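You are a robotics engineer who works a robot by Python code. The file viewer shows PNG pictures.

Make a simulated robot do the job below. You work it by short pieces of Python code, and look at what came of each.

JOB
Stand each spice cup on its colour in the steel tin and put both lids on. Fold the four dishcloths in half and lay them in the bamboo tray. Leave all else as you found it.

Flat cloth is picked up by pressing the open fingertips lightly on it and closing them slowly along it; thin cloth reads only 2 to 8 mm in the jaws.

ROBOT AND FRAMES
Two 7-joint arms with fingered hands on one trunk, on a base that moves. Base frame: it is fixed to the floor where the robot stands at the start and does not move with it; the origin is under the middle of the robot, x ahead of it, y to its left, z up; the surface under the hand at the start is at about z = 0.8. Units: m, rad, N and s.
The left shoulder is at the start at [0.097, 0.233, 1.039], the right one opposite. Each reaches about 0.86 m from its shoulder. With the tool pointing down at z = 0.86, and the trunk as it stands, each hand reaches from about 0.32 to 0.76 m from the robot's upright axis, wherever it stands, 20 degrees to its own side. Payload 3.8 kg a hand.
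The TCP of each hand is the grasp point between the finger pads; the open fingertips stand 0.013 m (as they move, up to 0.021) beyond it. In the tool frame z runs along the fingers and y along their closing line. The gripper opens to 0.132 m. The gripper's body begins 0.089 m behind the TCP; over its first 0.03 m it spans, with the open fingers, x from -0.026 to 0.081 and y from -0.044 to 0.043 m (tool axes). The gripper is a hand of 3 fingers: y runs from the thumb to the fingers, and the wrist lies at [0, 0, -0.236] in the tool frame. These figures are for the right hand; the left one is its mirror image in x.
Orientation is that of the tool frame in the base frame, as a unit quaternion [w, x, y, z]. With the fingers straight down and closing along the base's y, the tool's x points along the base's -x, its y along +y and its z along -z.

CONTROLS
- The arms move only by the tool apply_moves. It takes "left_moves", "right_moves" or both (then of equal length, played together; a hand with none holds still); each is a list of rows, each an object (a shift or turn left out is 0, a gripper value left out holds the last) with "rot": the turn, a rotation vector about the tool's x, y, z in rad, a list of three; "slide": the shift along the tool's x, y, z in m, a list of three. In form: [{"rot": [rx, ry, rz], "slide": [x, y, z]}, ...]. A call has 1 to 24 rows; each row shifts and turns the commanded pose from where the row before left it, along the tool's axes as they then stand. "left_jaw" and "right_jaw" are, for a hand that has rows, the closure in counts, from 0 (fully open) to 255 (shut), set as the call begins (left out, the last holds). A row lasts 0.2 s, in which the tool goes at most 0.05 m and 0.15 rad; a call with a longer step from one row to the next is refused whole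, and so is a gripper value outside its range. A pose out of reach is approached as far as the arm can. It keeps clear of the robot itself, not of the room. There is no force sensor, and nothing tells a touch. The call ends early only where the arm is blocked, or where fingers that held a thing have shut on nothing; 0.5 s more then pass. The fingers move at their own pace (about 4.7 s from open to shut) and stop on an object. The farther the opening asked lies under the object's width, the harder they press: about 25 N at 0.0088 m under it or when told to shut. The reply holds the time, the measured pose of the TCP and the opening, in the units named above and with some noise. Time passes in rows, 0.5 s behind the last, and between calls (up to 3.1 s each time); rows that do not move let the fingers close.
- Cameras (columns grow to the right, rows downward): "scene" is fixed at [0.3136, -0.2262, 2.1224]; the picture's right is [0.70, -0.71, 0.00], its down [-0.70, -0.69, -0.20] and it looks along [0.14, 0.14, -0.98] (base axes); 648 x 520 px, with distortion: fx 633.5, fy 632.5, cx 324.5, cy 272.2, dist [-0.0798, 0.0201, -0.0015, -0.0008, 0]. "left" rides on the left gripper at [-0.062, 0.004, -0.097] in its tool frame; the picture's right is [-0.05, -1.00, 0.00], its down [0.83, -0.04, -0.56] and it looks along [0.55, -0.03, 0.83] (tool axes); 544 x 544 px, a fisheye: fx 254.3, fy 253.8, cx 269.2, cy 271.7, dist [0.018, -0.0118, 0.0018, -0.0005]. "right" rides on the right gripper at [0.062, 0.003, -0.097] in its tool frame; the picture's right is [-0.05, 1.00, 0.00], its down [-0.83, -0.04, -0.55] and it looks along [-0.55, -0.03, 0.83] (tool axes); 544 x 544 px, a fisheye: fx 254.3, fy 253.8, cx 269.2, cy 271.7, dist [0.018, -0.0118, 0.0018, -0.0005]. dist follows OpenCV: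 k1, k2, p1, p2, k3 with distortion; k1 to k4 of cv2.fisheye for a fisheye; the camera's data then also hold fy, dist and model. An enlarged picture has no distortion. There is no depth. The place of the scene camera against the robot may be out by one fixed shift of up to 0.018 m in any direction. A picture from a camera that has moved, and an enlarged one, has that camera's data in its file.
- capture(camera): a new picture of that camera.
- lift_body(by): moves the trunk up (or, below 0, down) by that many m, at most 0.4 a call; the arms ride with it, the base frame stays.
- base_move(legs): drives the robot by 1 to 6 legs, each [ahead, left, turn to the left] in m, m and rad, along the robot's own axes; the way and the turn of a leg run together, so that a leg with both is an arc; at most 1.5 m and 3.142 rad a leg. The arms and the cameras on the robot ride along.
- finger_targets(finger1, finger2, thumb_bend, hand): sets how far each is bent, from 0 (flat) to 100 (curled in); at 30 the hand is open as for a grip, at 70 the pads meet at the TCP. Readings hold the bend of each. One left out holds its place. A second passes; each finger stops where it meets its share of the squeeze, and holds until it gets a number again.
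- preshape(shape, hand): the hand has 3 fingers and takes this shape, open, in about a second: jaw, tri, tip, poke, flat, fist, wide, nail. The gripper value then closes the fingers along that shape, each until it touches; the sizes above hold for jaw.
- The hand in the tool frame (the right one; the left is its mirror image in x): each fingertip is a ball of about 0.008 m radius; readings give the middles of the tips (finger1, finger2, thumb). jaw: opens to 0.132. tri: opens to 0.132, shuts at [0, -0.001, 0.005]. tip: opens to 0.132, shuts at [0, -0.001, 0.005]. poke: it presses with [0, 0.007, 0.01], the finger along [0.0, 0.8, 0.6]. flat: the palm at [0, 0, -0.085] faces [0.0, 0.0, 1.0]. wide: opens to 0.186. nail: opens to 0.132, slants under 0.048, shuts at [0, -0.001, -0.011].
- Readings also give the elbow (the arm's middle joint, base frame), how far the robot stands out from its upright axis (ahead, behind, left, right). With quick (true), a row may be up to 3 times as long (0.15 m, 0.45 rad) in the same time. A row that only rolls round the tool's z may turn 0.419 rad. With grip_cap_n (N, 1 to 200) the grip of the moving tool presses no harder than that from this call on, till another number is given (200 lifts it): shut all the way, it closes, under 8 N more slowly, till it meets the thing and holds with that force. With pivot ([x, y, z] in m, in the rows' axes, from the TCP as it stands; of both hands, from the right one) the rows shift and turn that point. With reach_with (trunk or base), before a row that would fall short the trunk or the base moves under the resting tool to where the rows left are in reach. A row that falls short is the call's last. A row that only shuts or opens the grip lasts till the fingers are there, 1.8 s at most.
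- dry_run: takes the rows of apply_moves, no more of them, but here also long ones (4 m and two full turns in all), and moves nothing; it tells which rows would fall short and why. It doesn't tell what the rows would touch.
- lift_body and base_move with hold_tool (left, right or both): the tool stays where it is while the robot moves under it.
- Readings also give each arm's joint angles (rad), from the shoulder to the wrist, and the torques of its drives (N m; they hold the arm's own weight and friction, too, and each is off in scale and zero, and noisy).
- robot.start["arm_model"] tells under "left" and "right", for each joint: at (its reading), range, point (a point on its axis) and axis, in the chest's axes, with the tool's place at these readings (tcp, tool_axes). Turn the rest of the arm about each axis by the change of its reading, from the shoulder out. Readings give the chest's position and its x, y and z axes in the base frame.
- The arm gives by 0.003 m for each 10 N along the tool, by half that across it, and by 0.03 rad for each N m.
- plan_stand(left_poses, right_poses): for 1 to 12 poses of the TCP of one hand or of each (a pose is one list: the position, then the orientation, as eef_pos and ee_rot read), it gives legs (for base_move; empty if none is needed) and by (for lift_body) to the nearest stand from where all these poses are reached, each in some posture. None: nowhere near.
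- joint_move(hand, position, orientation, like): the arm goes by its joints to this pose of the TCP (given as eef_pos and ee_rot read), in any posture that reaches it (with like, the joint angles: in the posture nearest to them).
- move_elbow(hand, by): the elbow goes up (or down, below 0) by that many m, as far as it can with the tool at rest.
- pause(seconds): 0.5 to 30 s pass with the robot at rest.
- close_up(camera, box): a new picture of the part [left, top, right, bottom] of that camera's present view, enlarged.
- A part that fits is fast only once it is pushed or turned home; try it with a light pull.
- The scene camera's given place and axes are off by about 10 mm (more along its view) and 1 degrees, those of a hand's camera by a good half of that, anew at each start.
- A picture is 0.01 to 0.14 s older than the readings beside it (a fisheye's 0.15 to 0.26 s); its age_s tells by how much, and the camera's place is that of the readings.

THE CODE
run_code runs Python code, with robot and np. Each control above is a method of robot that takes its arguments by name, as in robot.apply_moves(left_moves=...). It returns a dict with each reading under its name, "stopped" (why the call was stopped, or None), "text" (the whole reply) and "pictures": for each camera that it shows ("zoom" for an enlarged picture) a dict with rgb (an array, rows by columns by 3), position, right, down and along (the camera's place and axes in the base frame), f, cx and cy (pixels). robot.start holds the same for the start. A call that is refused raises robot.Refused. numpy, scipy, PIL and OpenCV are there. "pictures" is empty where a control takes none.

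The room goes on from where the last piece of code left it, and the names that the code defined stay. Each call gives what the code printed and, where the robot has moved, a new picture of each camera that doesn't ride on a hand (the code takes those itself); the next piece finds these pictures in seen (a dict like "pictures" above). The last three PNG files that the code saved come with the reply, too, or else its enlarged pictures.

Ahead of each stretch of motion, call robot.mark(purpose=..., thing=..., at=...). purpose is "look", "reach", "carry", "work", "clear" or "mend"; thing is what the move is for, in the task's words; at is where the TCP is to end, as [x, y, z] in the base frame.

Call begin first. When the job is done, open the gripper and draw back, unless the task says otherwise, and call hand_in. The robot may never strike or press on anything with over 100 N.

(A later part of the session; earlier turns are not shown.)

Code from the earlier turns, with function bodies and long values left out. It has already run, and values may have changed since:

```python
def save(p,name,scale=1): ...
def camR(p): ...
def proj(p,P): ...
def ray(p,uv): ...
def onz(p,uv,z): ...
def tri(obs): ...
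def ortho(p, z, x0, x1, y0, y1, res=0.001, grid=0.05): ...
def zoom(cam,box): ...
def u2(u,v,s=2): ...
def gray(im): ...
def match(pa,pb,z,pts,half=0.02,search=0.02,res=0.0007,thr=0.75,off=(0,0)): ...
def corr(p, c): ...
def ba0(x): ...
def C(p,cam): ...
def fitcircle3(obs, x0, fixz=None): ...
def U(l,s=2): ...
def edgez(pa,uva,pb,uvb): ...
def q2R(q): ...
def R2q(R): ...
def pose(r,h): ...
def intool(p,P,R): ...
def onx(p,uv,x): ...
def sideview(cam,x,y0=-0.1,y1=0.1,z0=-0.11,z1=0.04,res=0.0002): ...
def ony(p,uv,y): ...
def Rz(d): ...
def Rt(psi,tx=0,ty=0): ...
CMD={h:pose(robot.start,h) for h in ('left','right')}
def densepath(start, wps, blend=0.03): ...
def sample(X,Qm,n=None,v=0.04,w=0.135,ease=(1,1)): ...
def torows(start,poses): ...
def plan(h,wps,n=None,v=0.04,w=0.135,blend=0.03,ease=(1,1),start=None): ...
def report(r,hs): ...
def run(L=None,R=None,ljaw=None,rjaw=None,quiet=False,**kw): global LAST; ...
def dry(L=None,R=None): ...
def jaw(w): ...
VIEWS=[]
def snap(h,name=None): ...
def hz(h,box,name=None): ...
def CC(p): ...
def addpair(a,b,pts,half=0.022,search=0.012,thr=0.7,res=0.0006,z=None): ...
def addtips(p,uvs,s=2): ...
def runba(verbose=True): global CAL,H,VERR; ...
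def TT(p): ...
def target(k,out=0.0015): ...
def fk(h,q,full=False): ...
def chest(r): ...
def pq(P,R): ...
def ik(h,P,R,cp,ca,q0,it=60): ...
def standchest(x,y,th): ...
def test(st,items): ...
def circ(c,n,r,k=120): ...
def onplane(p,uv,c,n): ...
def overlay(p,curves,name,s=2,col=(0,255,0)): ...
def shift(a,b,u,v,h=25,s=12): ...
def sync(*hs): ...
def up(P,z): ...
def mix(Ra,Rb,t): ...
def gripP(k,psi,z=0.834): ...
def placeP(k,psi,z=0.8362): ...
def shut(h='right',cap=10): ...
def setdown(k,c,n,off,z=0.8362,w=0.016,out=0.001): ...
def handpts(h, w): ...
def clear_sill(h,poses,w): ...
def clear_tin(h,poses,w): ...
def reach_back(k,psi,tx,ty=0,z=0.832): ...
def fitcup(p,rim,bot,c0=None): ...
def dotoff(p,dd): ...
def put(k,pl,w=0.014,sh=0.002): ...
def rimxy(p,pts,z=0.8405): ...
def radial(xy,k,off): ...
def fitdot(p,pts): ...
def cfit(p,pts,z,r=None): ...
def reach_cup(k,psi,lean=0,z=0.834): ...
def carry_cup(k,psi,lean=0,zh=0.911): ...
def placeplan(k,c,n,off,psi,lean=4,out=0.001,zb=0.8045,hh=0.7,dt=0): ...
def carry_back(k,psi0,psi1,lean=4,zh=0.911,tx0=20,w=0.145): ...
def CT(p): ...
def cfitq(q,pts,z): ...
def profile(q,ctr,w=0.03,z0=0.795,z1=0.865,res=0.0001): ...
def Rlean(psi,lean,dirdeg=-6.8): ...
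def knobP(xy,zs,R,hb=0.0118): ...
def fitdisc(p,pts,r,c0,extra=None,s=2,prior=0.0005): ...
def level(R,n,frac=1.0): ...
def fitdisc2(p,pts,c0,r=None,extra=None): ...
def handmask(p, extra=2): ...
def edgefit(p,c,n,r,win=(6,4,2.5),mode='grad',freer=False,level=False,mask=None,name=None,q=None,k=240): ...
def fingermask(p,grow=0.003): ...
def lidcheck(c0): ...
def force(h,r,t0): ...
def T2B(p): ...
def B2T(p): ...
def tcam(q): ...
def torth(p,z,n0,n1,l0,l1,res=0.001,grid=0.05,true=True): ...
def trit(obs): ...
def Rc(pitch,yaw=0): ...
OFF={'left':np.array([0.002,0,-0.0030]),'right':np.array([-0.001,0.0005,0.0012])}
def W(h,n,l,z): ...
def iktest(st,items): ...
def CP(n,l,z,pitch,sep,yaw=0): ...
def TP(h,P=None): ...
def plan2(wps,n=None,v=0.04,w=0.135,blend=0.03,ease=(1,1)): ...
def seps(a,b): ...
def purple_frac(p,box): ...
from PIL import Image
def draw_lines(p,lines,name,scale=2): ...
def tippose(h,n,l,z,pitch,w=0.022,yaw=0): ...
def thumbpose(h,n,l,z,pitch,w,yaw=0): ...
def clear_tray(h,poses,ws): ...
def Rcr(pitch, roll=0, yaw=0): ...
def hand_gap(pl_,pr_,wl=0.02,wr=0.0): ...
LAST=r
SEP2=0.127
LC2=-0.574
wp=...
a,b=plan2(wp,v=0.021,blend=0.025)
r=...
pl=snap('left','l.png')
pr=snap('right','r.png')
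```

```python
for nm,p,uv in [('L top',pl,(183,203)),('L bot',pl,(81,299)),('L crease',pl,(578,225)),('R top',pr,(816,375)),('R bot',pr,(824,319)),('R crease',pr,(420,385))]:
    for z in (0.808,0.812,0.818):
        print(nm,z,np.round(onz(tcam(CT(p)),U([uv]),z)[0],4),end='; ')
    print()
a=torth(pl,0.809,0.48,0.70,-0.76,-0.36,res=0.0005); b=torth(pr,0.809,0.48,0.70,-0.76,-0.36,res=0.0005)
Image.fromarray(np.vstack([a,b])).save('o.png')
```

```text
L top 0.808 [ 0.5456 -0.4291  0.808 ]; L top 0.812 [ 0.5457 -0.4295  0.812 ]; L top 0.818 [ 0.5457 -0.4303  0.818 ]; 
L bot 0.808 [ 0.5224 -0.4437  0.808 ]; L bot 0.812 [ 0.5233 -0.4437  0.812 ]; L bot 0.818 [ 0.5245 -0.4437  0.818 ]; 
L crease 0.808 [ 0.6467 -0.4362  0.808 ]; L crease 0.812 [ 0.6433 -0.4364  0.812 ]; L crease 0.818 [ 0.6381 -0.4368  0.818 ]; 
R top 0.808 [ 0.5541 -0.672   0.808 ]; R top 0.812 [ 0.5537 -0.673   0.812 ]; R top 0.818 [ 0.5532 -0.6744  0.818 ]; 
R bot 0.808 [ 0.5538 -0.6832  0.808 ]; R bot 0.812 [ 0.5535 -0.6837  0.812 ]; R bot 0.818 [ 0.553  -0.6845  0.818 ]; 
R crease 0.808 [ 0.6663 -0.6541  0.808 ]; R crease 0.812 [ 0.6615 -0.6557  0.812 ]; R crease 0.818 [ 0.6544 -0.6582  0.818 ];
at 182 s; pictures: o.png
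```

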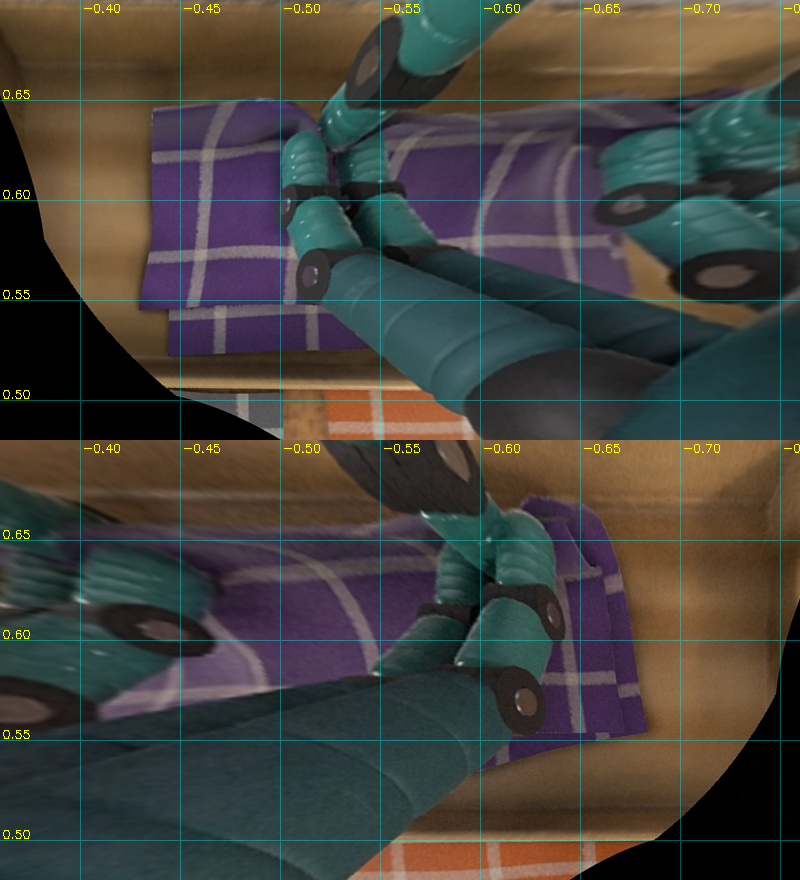

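```python
robot.mark(purpose='clear',thing='purple dishcloth',at=CMD['left'][0].round(3).tolist())
c=CP(0.607,-0.574,0.840,36,0.127)
r=run(L=[c[0]]*2,R=[c[1]]*2,ljaw=jaw(0.020),rjaw=jaw(0.020))
pl=snap('left','l.png'); pr=snap('right','r.png')
```

```text
2 rows
left pos [ 0.5442 -0.5786  0.8374] err [-0.0001  0.0002  0.0004] rerr [-0.    -0.003 -0.   ] w 0.0214 q [2.122, 0.597, -1.44, 1.457, -2.11, 1.33, 1.422]
right pos [ 0.5266 -0.7042  0.8415] err [0.0004 0.0002 0.0003] rerr [ 0.001  0.003 -0.004] w 0.0216 q [2.08, 1.138, -1.517, 1.81, 1.084, -1.161, -1.833]
t 182.9 stopped None chest [-0.0606, -0.4772, 1.0308]
at 183 s; pictures: scene, l.png, r.png
```

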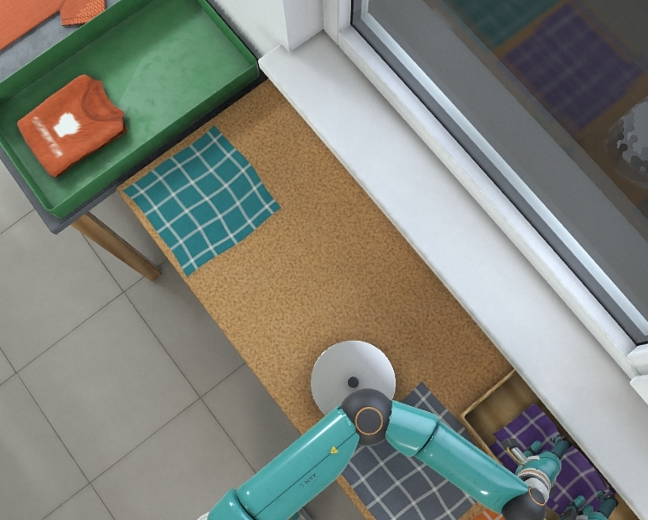

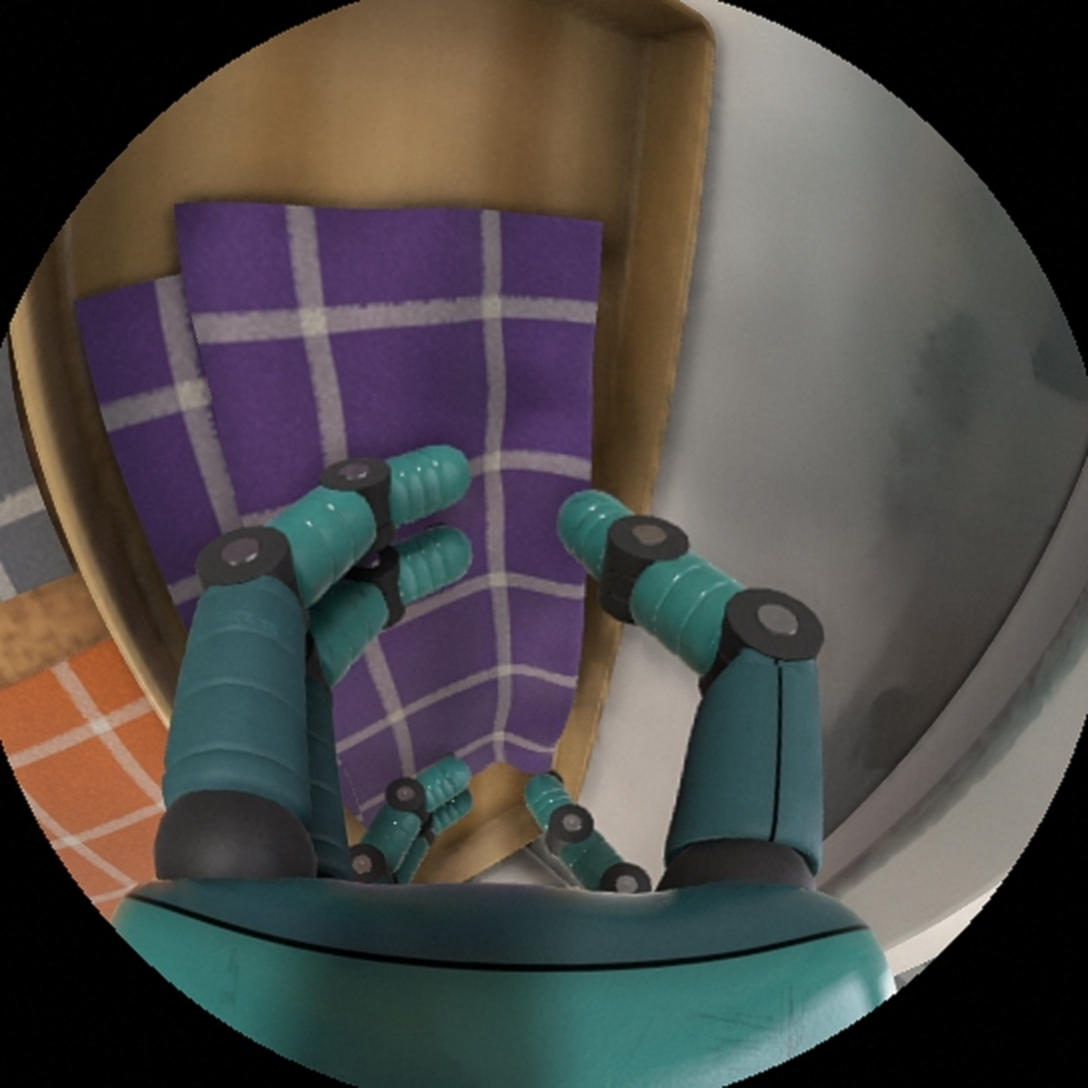

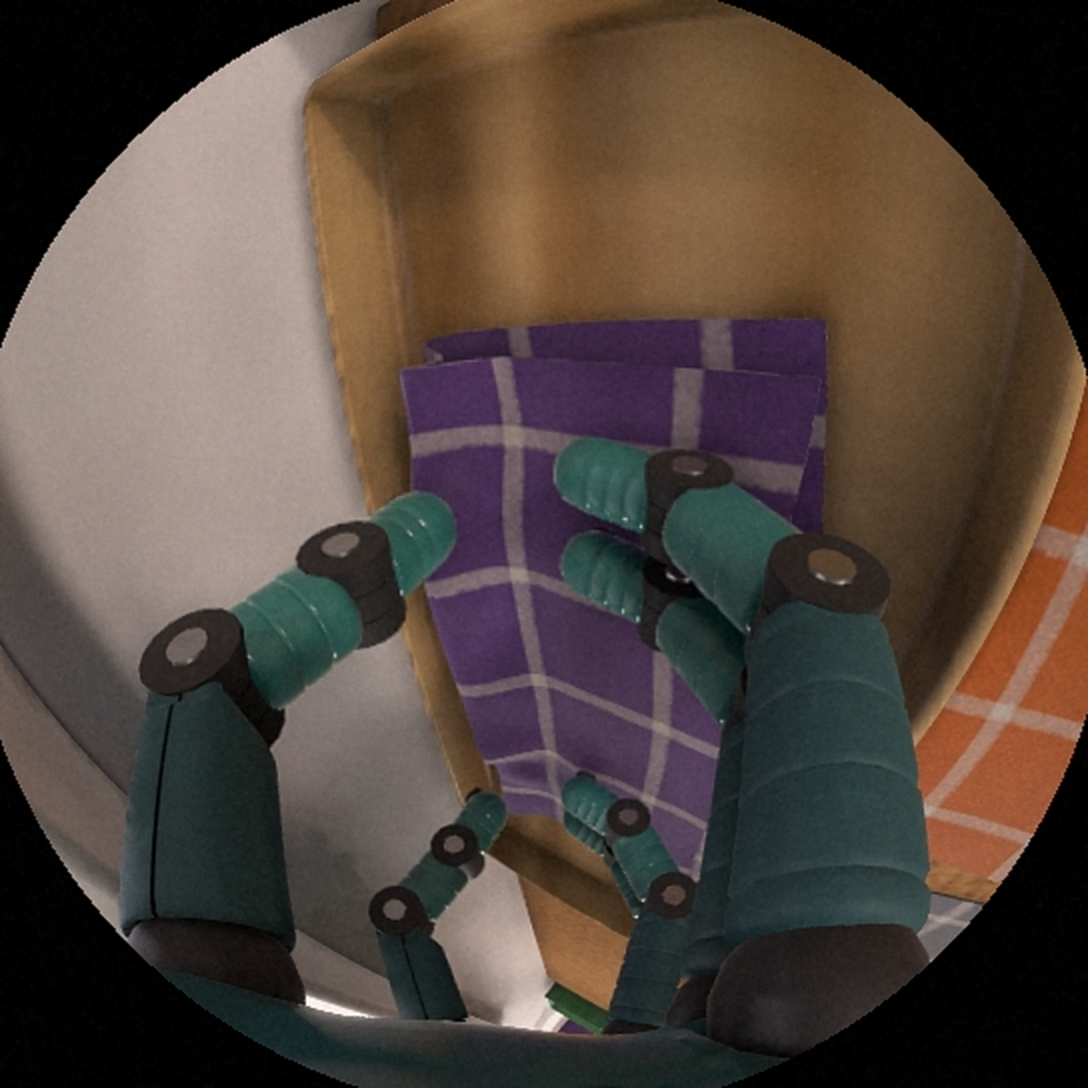

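```python
zl=hz('right',[180,130,300,250],'zr.png')
for nm,p,uv in [('L top',pl,(175,203)),('L bot',pl,(76,301)),('L crease',pl,(601,222)),('R top',pr,(823,376)),('R bot',pr,(826,320)),('R crease',pr,(401,369)),('R bot crease',pr,(427,343))]:
    for z in (0.808,0.812,0.818):
        print(nm,z,np.round(onz(tcam(CT(p)),U([uv]),z)[0],4),end='; ')
    print()
a=torth(pl,0.809,0.48,0.70,-0.76,-0.36,res=0.0005); b=torth(pr,0.809,0.48,0.70,-0.76,-0.36,res=0.0005)
Image.fromarray(np.vstack([a,b])).save('o.png')
print(len(VIEWS))
for i,v in enumerate(VIEWS):
    print(i,v['hand'],np.round(B2T(v['position']),3),np.round(B2T(v['along']),2))
```

```text
L top 0.808 [ 0.5438 -0.4287  0.808 ]; L top 0.812 [ 0.5439 -0.4292  0.812 ]; L top 0.818 [ 0.544  -0.4299  0.818 ]; 
L bot 0.808 [ 0.5211 -0.4438  0.808 ]; L bot 0.812 [ 0.522  -0.4438  0.812 ]; L bot 0.818 [ 0.5233 -0.4437  0.818 ]; 
L crease 0.808 [ 0.6555 -0.4343  0.808 ]; L crease 0.812 [ 0.6517 -0.4346  0.812 ]; L crease 0.818 [ 0.6461 -0.435   0.818 ]; 
R top 0.808 [ 0.5526 -0.6724  0.808 ]; R top 0.812 [ 0.5523 -0.6734  0.812 ]; R top 0.818 [ 0.5519 -0.6748  0.818 ]; 
R bot 0.808 [ 0.5534 -0.6834  0.808 ]; R bot 0.812 [ 0.553  -0.6839  0.812 ]; R bot 0.818 [ 0.5526 -0.6847  0.818 ]; 
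R crease 0.808 [ 0.6744 -0.6592  0.808 ]; R crease 0.812 [ 0.6693 -0.6606  0.812 ]; R crease 0.818 [ 0.6617 -0.6628  0.818 ]; 
R bot crease 0.808 [ 0.6602 -0.6682  0.808 ]; R bot crease 0.812 [ 0.6556 -0.6693  0.812 ]; R bot crease 0.818 [ 0.6488 -0.671   0.818 ]; 
82
0 right [ 0.354 -0.138  1.123] [ 0.55  0.04 -0.84]
1 left [0.534 0.196 1.026] [-0.55 -0.09 -0.83]
2 right [ 0.504 -0.015  0.992] [ 0.42 -0.36 -0.83]
3 right [ 0.503 -0.009  0.931] [ 0.42 -0.36 -0.83]
4 right [ 0.302 -0.138  1.008] [ 0.45 -0.33 -0.83]
5 right [ 0.302 -0.137  1.009] [ 0.45 -0.33 -0.83]
6 left [0.497 0.129 1.026] [-0.56 -0.02 -0.83]
7 right [ 0.495 -0.314  0.932] [ 0.49  0.25 -0.83]
8 right [ 0.363 -0.205  1.008] [ 0.49  0.25 -0.83]
9 right [ 0.363 -0.204  0.934] [ 0.49  0.25 -0.83]
10 right [ 0.57  -0.153  0.922] [ 0.32  0.56 -0.77]
11 left [0.481 0.265 1.029] [ 0.24 -0.55 -0.8 ]
12 right [ 0.324 -0.163  1.   ] [ 0.55 -0.31 -0.78]
13 right [ 0.492 -0.035  0.931] [ 0.24  0.51 -0.83]
14 right [ 0.383 -0.192  1.008] [ 0.24  0.51 -0.83]
15 right [ 0.57  -0.083  0.922] [ 0.31  0.55 -0.77]
16 right [ 0.407 -0.181  1.008] [-0.32  0.46 -0.83]
17 right [ 0.57  -0.344  0.92 ] [ 0.35  0.55 -0.76]
18 right [ 0.405 -0.107  1.007] [-0.4  -0.41 -0.82]
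19 right [ 0.538 -0.108  0.935] [ 0.26 -0.5  -0.83]
20 right [ 0.373 -0.103  0.992] [ 0.26 -0.49 -0.83]
21 left [0.481 0.265 1.029] [ 0.24 -0.55 -0.8 ]
22 left [0.522 0.144 0.899] [ 0.75  0.03 -0.66]
23 right [ 0.404 -0.437  1.038] [ 0.03  0.55 -0.83]
24 left [ 0.325 -0.116  0.983] [ 0.56 -0.43 -0.71]
25 left [0.516 0.346 0.909] [ 0.73  0.02 -0.69]
26 left [ 0.321 -0.116  0.99 ] [ 0.57 -0.45 -0.69]
27 left [0.39  0.226 0.91 ] [-0.01 -0.55 -0.83]
28 right [ 0.372 -0.075  0.914] [ 0.03  0.55 -0.83]
29 left [0.39  0.226 0.91 ] [-0.01 -0.55 -0.83]
30 right [ 0.372 -0.075  0.914] [ 0.03  0.55 -0.83]
31 left [0.39  0.226 0.909] [-0.01 -0.55 -0.83]
32 right [ 0.372 -0.075  0.913] [ 0.04  0.55 -0.83]
33 left [0.389 0.226 0.908] [-0.01 -0.55 -0.83]
34 right [ 0.371 -0.075  0.913] [ 0.03  0.55 -0.83]
35 left [0.389 0.226 0.941] [-0.01 -0.55 -0.83]
36 right [ 0.372 -0.075  0.944] [ 0.03  0.55 -0.83]
37 left [0.389 0.225 1.061] [-0.01 -0.55 -0.83]
38 right [ 0.372 -0.074  1.064] [ 0.03  0.55 -0.83]
39 left [0.468 0.09  1.056] [ 0.55 -0.56 -0.62]
40 right [ 0.465 -0.211  1.059] [ 0.55  0.55 -0.62]
41 left [ 0.47  -0.386  1.056] [ 0.55 -0.55 -0.62]
42 right [ 0.468 -0.686  1.059] [ 0.55  0.56 -0.62]
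43 left [ 0.501 -0.389  0.971] [ 0.52 -0.56 -0.65]
44 right [ 0.499 -0.69   0.975] [ 0.52  0.56 -0.65]
45 left [ 0.565 -0.389  0.919] [ 0.52 -0.56 -0.65]
46 right [ 0.564 -0.69   0.923] [ 0.52  0.56 -0.65]
47 left [ 0.505 -0.388  0.974] [ 0.8  -0.56 -0.23]
48 right [ 0.504 -0.69   0.977] [ 0.8   0.56 -0.23]
49 left [ 0.535 -0.389  0.916] [ 0.52 -0.56 -0.65]
50 right [ 0.532 -0.69   0.919] [ 0.52  0.56 -0.65]
51 left [ 0.547 -0.388  0.912] [ 0.45 -0.56 -0.7 ]
52 left [ 0.547 -0.388  0.908] [ 0.45 -0.56 -0.7 ]
53 left [ 0.564 -0.386  0.906] [ 0.47 -0.56 -0.68]
54 right [ 0.533 -0.691  0.919] [ 0.52  0.56 -0.65]
55 left [ 0.511 -0.383  0.919] [-0.09 -0.56 -0.83]
56 right [ 0.533 -0.691  0.919] [ 0.52  0.56 -0.65]
57 left [ 0.526 -0.379  0.918] [-0.09 -0.55 -0.83]
58 left [ 0.525 -0.405  0.958] [ 0.42 -0.69 -0.59]
59 right [ 0.519 -0.702  0.967] [ 0.44  0.62 -0.65]
60 left [ 0.556 -0.423  0.914] [ 0.23 -0.56 -0.8 ]
61 left [ 0.547 -0.419  0.953] [ 0.02 -0.56 -0.83]
62 left [ 0.559 -0.421  0.918] [-0.05 -0.55 -0.83]
63 left [ 0.559 -0.421  0.916] [-0.05 -0.55 -0.83]
64 left [ 0.57  -0.421  0.924] [ 0.2  -0.56 -0.81]
65 left [ 0.559 -0.423  0.943] [ 0.34 -0.56 -0.76]
66 left [ 0.56  -0.399  0.939] [ 0.34 -0.56 -0.76]
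67 right [ 0.539 -0.724  0.926] [ 0.48  0.55 -0.68]
68 left [ 0.577 -0.475  0.914] [ 0.35 -0.56 -0.75]
69 left [ 0.578 -0.475  0.911] [ 0.35 -0.56 -0.75]
70 right [ 0.575 -0.723  0.919] [ 0.35  0.55 -0.76]
71 right [ 0.576 -0.724  0.919] [ 0.35  0.55 -0.75]
72 right [ 0.576 -0.724  0.919] [ 0.35  0.56 -0.75]
73 right [ 0.578 -0.724  0.914] [ 0.35  0.56 -0.75]
74 left [ 0.431 -0.468  1.066] [ 0.39 -0.56 -0.73]
75 right [ 0.429 -0.72   1.07 ] [ 0.39  0.55 -0.74]
76 left [ 0.549 -0.447  0.915] [ 0.51 -0.55 -0.66]
77 right [ 0.547 -0.7    0.919] [ 0.51  0.55 -0.66]
78 left [ 0.549 -0.447  0.915] [ 0.51 -0.55 -0.66]
79 right [ 0.547 -0.7    0.919] [ 0.51  0.55 -0.66]
80 left [ 0.549 -0.447  0.915] [ 0.51 -0.55 -0.66]
81 right [ 0.547 -0.7    0.919] [ 0.51  0.55 -0.66]
at 183 s; pictures: zr.png, o.png
```

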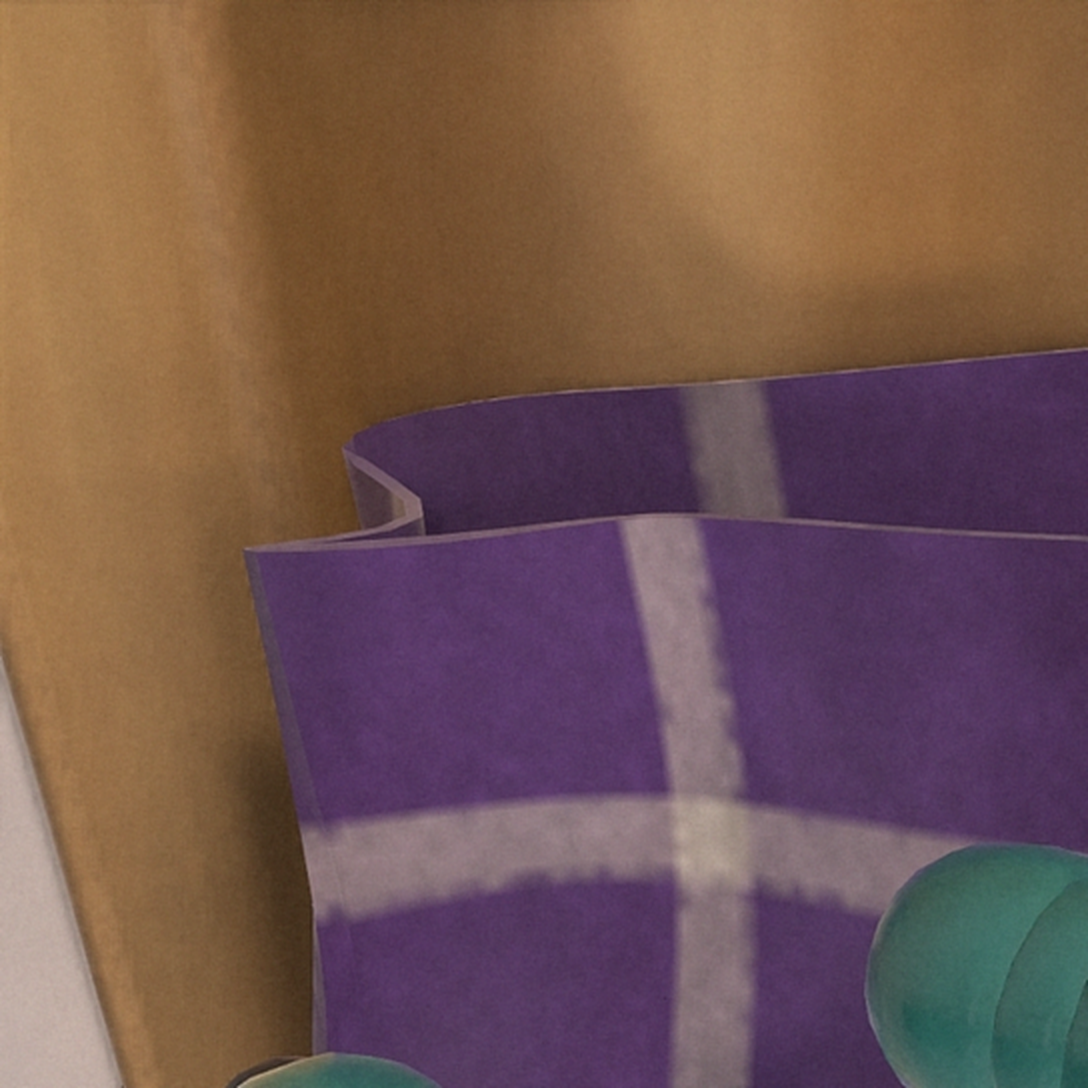

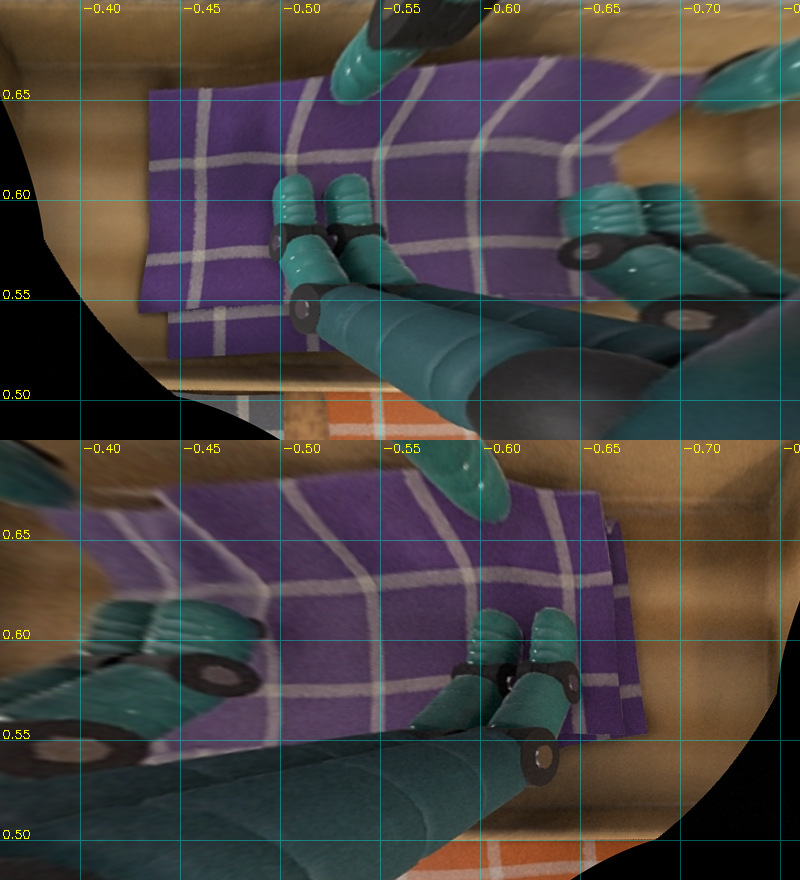

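```python
Ls=[(597,312),(590,466),(583,590),(576,682),(555,750)]; Rs=[(410,443),(428,590),(460,693),(490,765),(503,795)][::-1]
for a_,b_ in zip(Ls,Rs):
    X,e=tri([(tcam(CT(pl)),U([a_])),(tcam(CT(pr)),U([b_]))]); print(X.round(4),np.round(e,4))
ims=[torth(VIEWS[i],0.804,0.22,0.55,-0.80,-0.20,res=0.0006) for i in (23,41,42)]
for k,im in enumerate(ims): Image.fromarray(im).save('o%d.png'%k)
```

```text
[ 0.6418 -0.4596  0.8266] [0.0016 0.0016]
[ 0.6388 -0.5015  0.8328] [0.0011 0.0011]
[ 0.6446 -0.5487  0.8326] [0.002 0.002]
[ 0.648  -0.5977  0.8328] [0.0017 0.0017]
[ 0.6445 -0.6474  0.8306] [0.0017 0.0017]
at 183 s; pictures: o0.png, o1.png, o2.png
```

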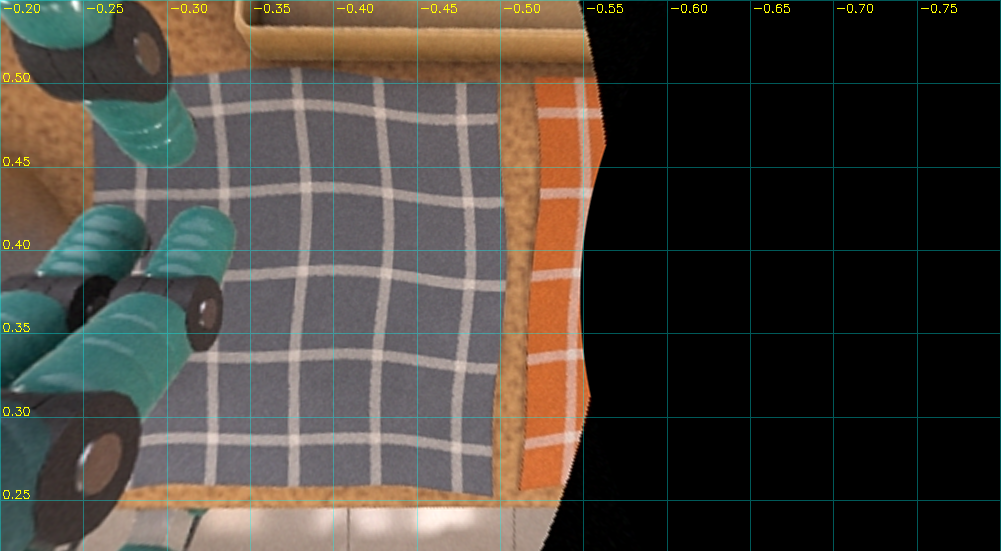

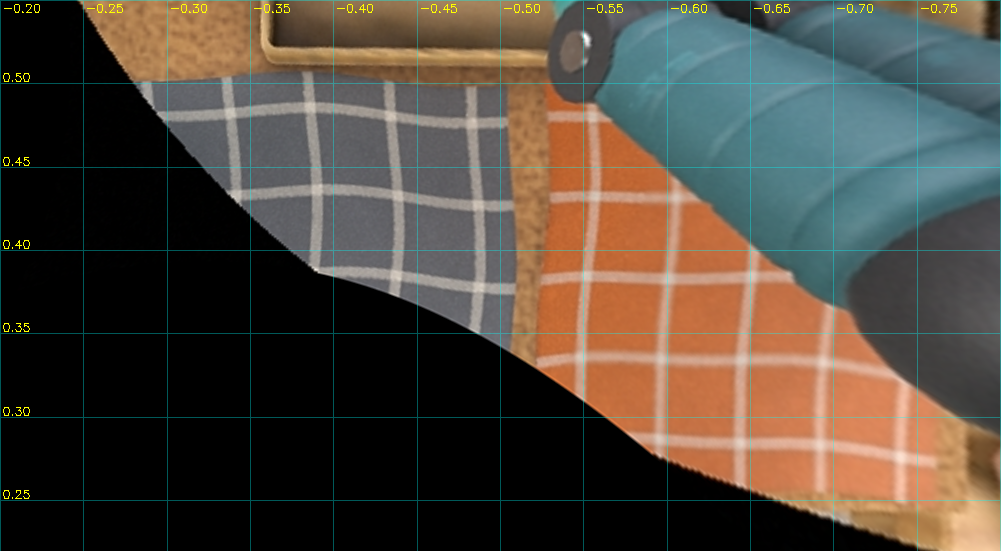

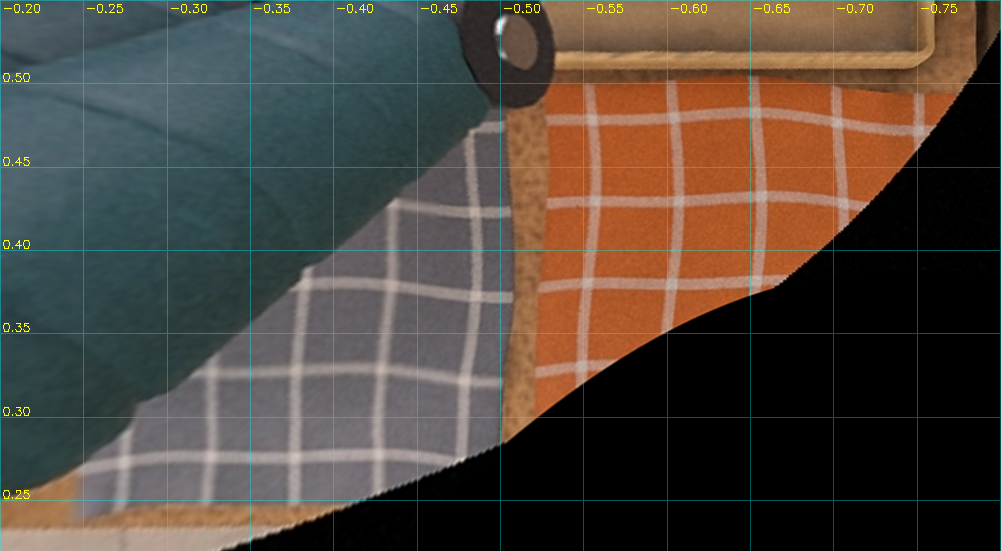

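```python
def TP2(n,z,pitch,ll,lr,w=0.0,dzr=0.0): return tippose('left',n,ll,z,pitch,w),tippose('right',n,lr,z+dzr,pitch,w)
wps=[TP2(0.610,0.841,37,-0.515,-0.635),TP2(0.634,0.846,39,-0.520,-0.632),TP2(0.646,0.833,40,-0.520,-0.632),TP2(0.649,0.8205,40,-0.520,-0.632,dzr=0.0015)]
a,b=plan2(wps,v=0.014,blend=0.008)
print(len(a)); print(clear_sill('left',a,0.01),clear_sill('right',b,0.01)); print(clear_tray('left',a,[0.02]*len(a)),clear_tray('right',b,[0.02]*len(b)))
print([hand_gap(x,y) for x,y in zip(a,b)] if hand_gap.__code__.co_argcount==2 else '')
print(dry(L=a,R=b)['text'][:300])
for h in ('left','right'): print(h,[TP(h,np.array(t)).round(4) for t in LAST[h+'_fingertips']], LAST[h+'_fingertips'])
```

```text
7
[30 22 13 10 12  9  8] [28 19 12  8 12 12 11]
[22 31 42 50 54 54 54] [22 31 41 50 54 54 54]
every row is in reach
left fingertips at the last pose, as now bent (base frame): [[0.579, -0.581, 0.811], [0.576, -0.604, 0.811], [0.605, -0.596, 0.837]]
right fingertips at the last pose, as now bent (base frame): [[0.56, -0.715, 0.816], [0.563, -0.691, 0.816], [0.59, -0.706, 0.842]]
every row is in reach
left fingertips at the last pose, as now bent (base frame): [[0.579, -0.581, 0.811], [0.576, -0.604, 0.811], [0.605, -0.596, 0.837]]
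right fingertips at the last pose, as now bent (base frame): [[0.56, -0.715, 0.816], [0.563, -0.691, 0.816], [0.59, -0.706, 0.842]]
left [array([-0.0165,  0.0164,  0.0077]), array([0.008 , 0.0191, 0.0079]), array([ 0.0014, -0.02  ,  0.0071])] [[-0.0124, 0.0182, 0.0047], [0.0122, 0.018, 0.0049], [0.001, -0.02, 0.0041]]
right [array([0.01  , 0.0197, 0.0049]), array([-0.0139,  0.0176,  0.0036]), array([ 0.0036, -0.0202,  0.0026])] [[0.0113, 0.0189, 0.0061], [-0.0127, 0.0196, 0.0048], [0.0002, -0.02, 0.0038]]
at 183 s; pictures: scene
```

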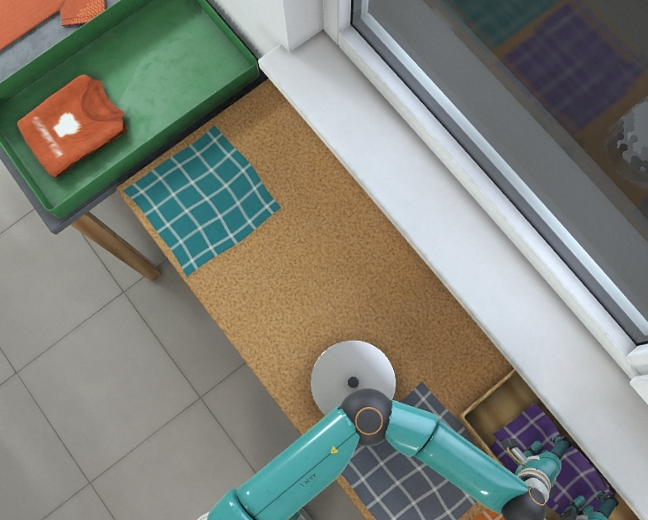

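```python
wps=[TP2(0.610,0.841,39,-0.513,-0.637),TP2(0.634,0.846,45,-0.513,-0.637),TP2(0.646,0.833,46,-0.513,-0.637),TP2(0.649,0.8205,46,-0.513,-0.637,dzr=0.0015)]
a,b=plan2(wps,v=0.014,blend=0.008)
print(len(a)); cs=np.r_[clear_sill('left',a,0.01),clear_sill('right',b,0.01)]; ct=np.r_[clear_tray('left',a,[0.02]*len(a)),clear_tray('right',b,[0.02]*len(b))]
print(cs,ct,[round(hand_gap(x,y),3) for x,y in zip(a,b)])
d=dry(L=a,R=b)
if cs.min()>=14 and ct.min()>=15 and 'every row' in d['text']:
    robot.mark(purpose='work',thing='purple dishcloth (pat the fold flat)',at=a[-1][0].round(3).tolist())
    r=run(L=a,R=b,ljaw=255,rjaw=255)
    pl=snap('left','l.png'); pr=snap('right','r.png')
```

```text
7
[30 23 18 16 14 11 11 28 21 15 14 18 15 13] [22 29 39 47 50 48 48 22 29 39 47 50 49 48] [np.float64(0.028), np.float64(0.026), np.float64(0.026), np.float64(0.026), np.float64(0.026), np.float64(0.026), np.float64(0.026)]
every row is in reach
left fingertips at the last pose, as now bent (base frame): [[0.58, -0.574, 0.811], [0.577, -0.598, 0.811], [0.604, -0.589, 0.839]]
right fingertips at the last pose, as now bent (base frame): [[0.561, -0.72, 0.815], [0.563, -0.696, 0.815], [0.588, -0.711, 0.843]]
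at 183 s; pictures: scene
```

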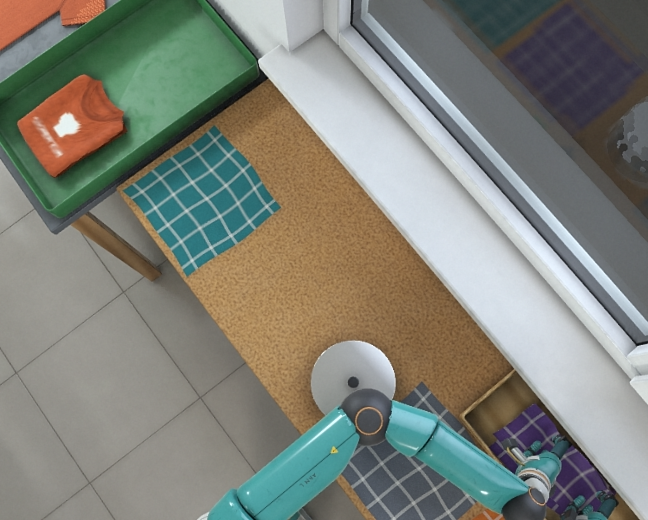

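```python
wps=[TP2(0.608,0.841,39,-0.513,-0.637),TP2(0.629,0.845,44,-0.513,-0.637),TP2(0.641,0.833,45,-0.513,-0.637),TP2(0.644,0.8195,45,-0.513,-0.637,dzr=0.0015)]
a,b=plan2(wps,v=0.014,blend=0.008)
cs=np.r_[clear_sill('left',a,0.01),clear_sill('right',b,0.01)]; ct=np.r_[clear_tray('left',a,[0.02]*len(a)),clear_tray('right',b,[0.02]*len(b))]
print(len(a),cs,ct)
if cs.min()>=14 and ct.min()>=15:
    robot.mark(purpose='work',thing='purple dishcloth (pat the fold flat)',at=a[-1][0].round(3).tolist())
    r=run(L=a,R=b,ljaw=255,rjaw=255)
    pl=snap('left','l.png'); pr=snap('right','r.png')
```

```text
6 [30 22 18 20 16 15 28 20 15 19 19 18] [22 30 41 46 45 44 22 30 41 45 45 44]
6 rows
left pos [ 0.5826 -0.5859  0.8258] err [-0.0006  0.      0.0005] rerr [-0.005  0.004 -0.001] w 0.0 q [2.086, 0.559, -1.487, 1.386, -2.3, 1.236, 1.475]
right pos [ 0.5661 -0.7085  0.8308] err [ 0.0006  0.0001 -0.0002] rerr [0.    0.002 0.004] w 0.0 q [2.014, 1.098, -1.529, 1.754, 0.846, -1.073, -1.747]
t 184.6 stopped None chest [-0.0606, -0.4772, 1.0308]
at 185 s; pictures: scene, l.png, r.png
```

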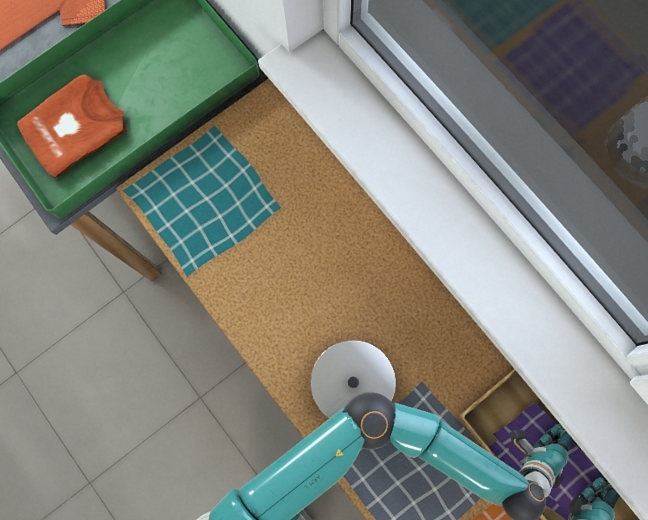

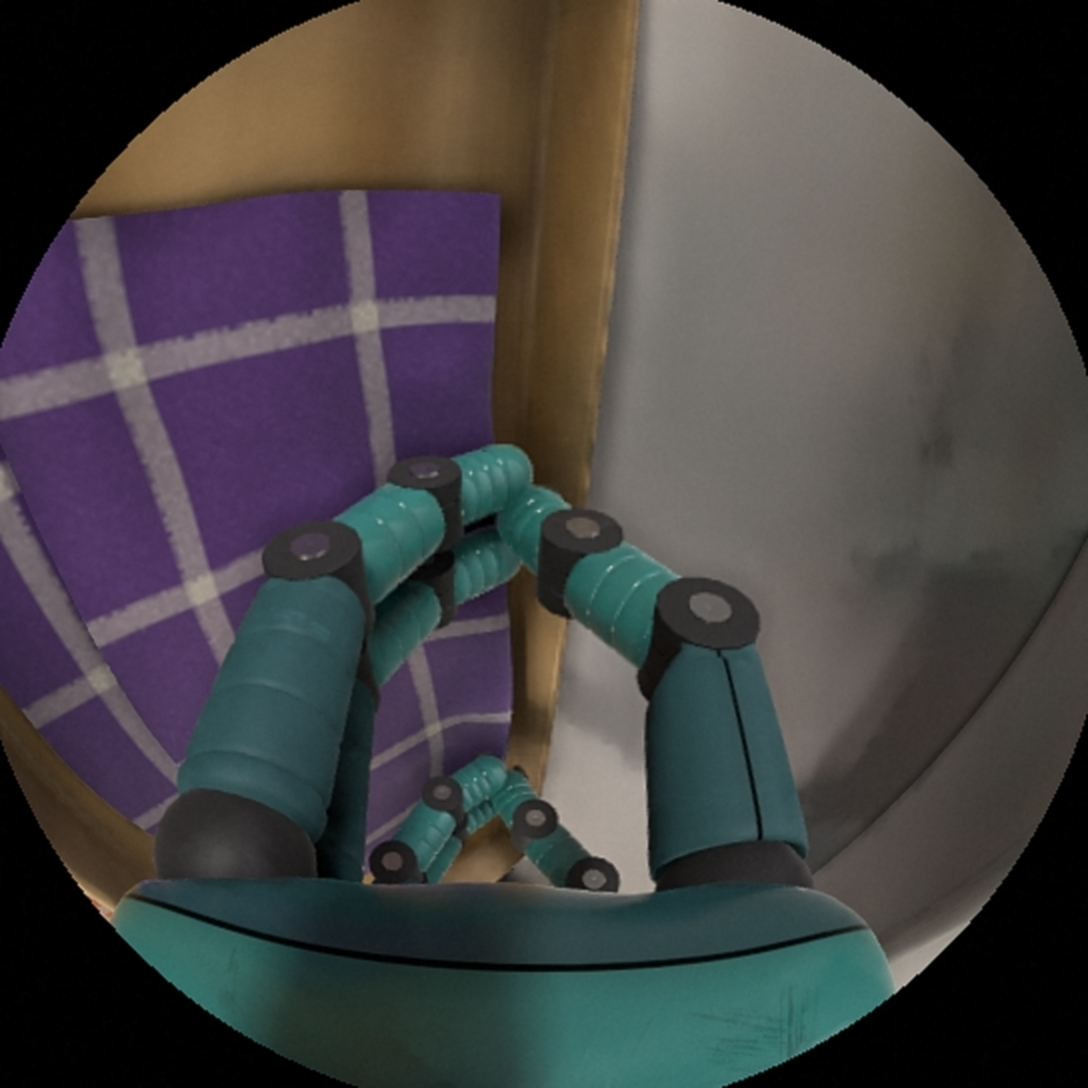

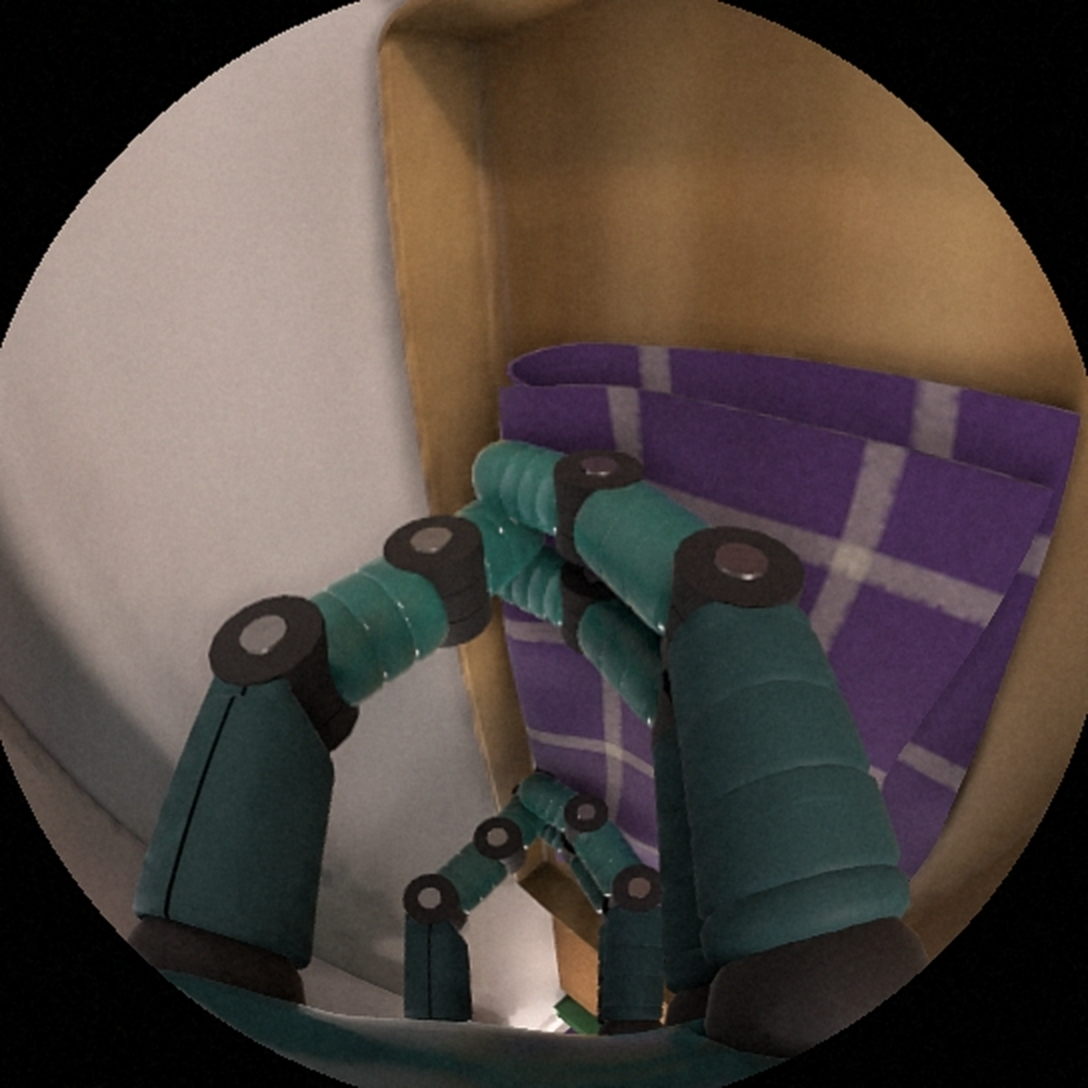

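```python
def HP(nl,ll,nr,lr,z,pitch,yaw=0): return (W('left',nl,ll,z),Rc(pitch,yaw)),(W('right',nr,lr,z),Rc(pitch,yaw))
print(TP('left'),TP('right'))
wps=[HP(0.625,-0.513,0.625,-0.637,0.852,44),HP(0.56,-0.49,0.56,-0.625,0.885,33),HP(0.45,-0.36,0.45,-0.525,0.895,10),HP(0.382,-0.292,0.379,-0.468,0.872,-1),HP(0.382,-0.290,0.379,-0.468,0.838,-1)]
a,b=plan2(wps,v=0.036,blend=0.03)
print(len(a),seps(a,b))
print('sill',clear_sill('left',a,0.034),clear_sill('right',b,0.034)); print('tray',clear_tray('left',a,[0.034]*len(a)),clear_tray('right',b,[0.034]*len(b)))
print('tin',clear_tin('left',a,0.034)); print([round(hand_gap(x,y,0.034,0.034),3) for x,y in zip(a,b)])
print(dry(L=a,R=b)['text'][:300])
```

```text
[ 0.64647487 -0.513       0.82833883] [ 0.64647487 -0.637       0.82983883]
13 [124.  126.5 131.9 138.6 144.6 149.6 154.6 159.7 164.6 169.2 173.9 177.3 178. ]
sill [ 17  17  25  46  64  82 100 118 138 160 183 194 197] [ 20  15  25  46  66  84 103 123 144 166 189 198 202]
tray [38 28 33 34 34 43 57 59 66 76 91 84 78] [39 28 32 34 34 43 57 60 67 79 93 86 80]
tin [230 223 214 200 178 157 139 111  83  56  33  26  26]
[np.float64(0.026), np.float64(0.028), np.float64(0.034), np.float64(0.04), np.float64(0.047), np.float64(0.052), np.float64(0.057), np.float64(0.062), np.float64(0.067), np.float64(0.071), np.float64(0.076), np.float64(0.079), np.float64(0.08)]
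every row is in reach
left fingertips at the last pose, as now bent (base frame): [[0.347, -0.321, 0.83], [0.343, -0.345, 0.831], [0.347, -0.333, 0.832]]
right fingertips at the last pose, as now bent (base frame): [[0.318, -0.521, 0.834], [0.32, -0.497, 0.834], [0.32, -0.509, 0.836]]
every row is in reach
left fingertips at the last pose, as now bent (base frame): [[0.347, -0.321, 0.83], [0.343, -0.345, 0.831], [0.347, -0.333, 0.832]]
right fingertips at the last pose, as now bent (base frame): [[0.318, -0.521, 0.834], [0.32, -0.497, 0.834], [0.32, -0.509, 0.836]]
at 185 s; pictures: scene
```

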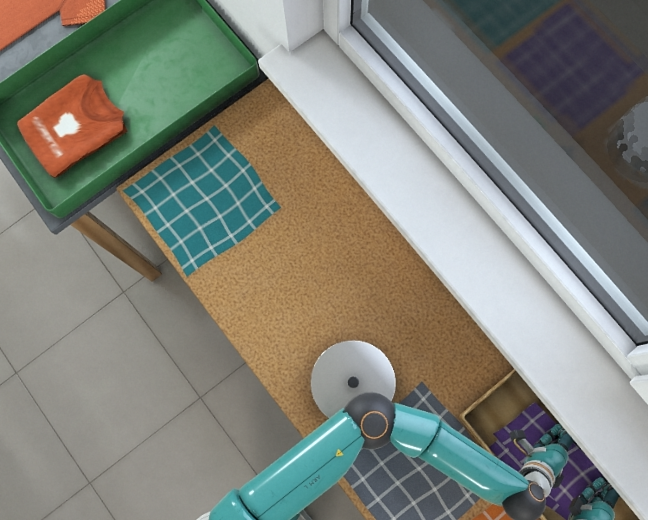

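```python
robot.mark(purpose='reach',thing='grey dishcloth',at=a[-1][0].round(3).tolist())
r=run(L=a,R=b,ljaw=jaw(0.034),rjaw=jaw(0.034))
T0={h:np.array(r[h+'_joint torques']) for h in ('left','right')}
pl=snap('left','l.png'); pr=snap('right','r.png')
oa=torth(pl,0.804,0.22,0.55,-0.56,-0.20,res=0.0006); ob=torth(pr,0.804,0.22,0.55,-0.56,-0.20,res=0.0006)
Image.fromarray(np.hstack([oa,ob])).save('o.png')
```

```text
13 rows
left pos [ 0.3462 -0.3327  0.8338] err [-0.0008  0.0005 -0.0012] rerr [ 0.003 -0.002 -0.002] w 0.0335 q [1.97, 1.339, -1.272, 2.142, -1.415, 1.529, 1.248]
right pos [ 0.3197 -0.5086  0.8389] err [-0.0002  0.0005 -0.0003] rerr [-0.002  0.001  0.003] w 0.0337 q [2.215, 0.745, -1.414, 1.857, 1.758, -1.48, -1.552]
t 188.1 stopped None chest [-0.0604, -0.4772, 1.0295]
at 188 s; pictures: scene, l.png, r.png, o.png
```

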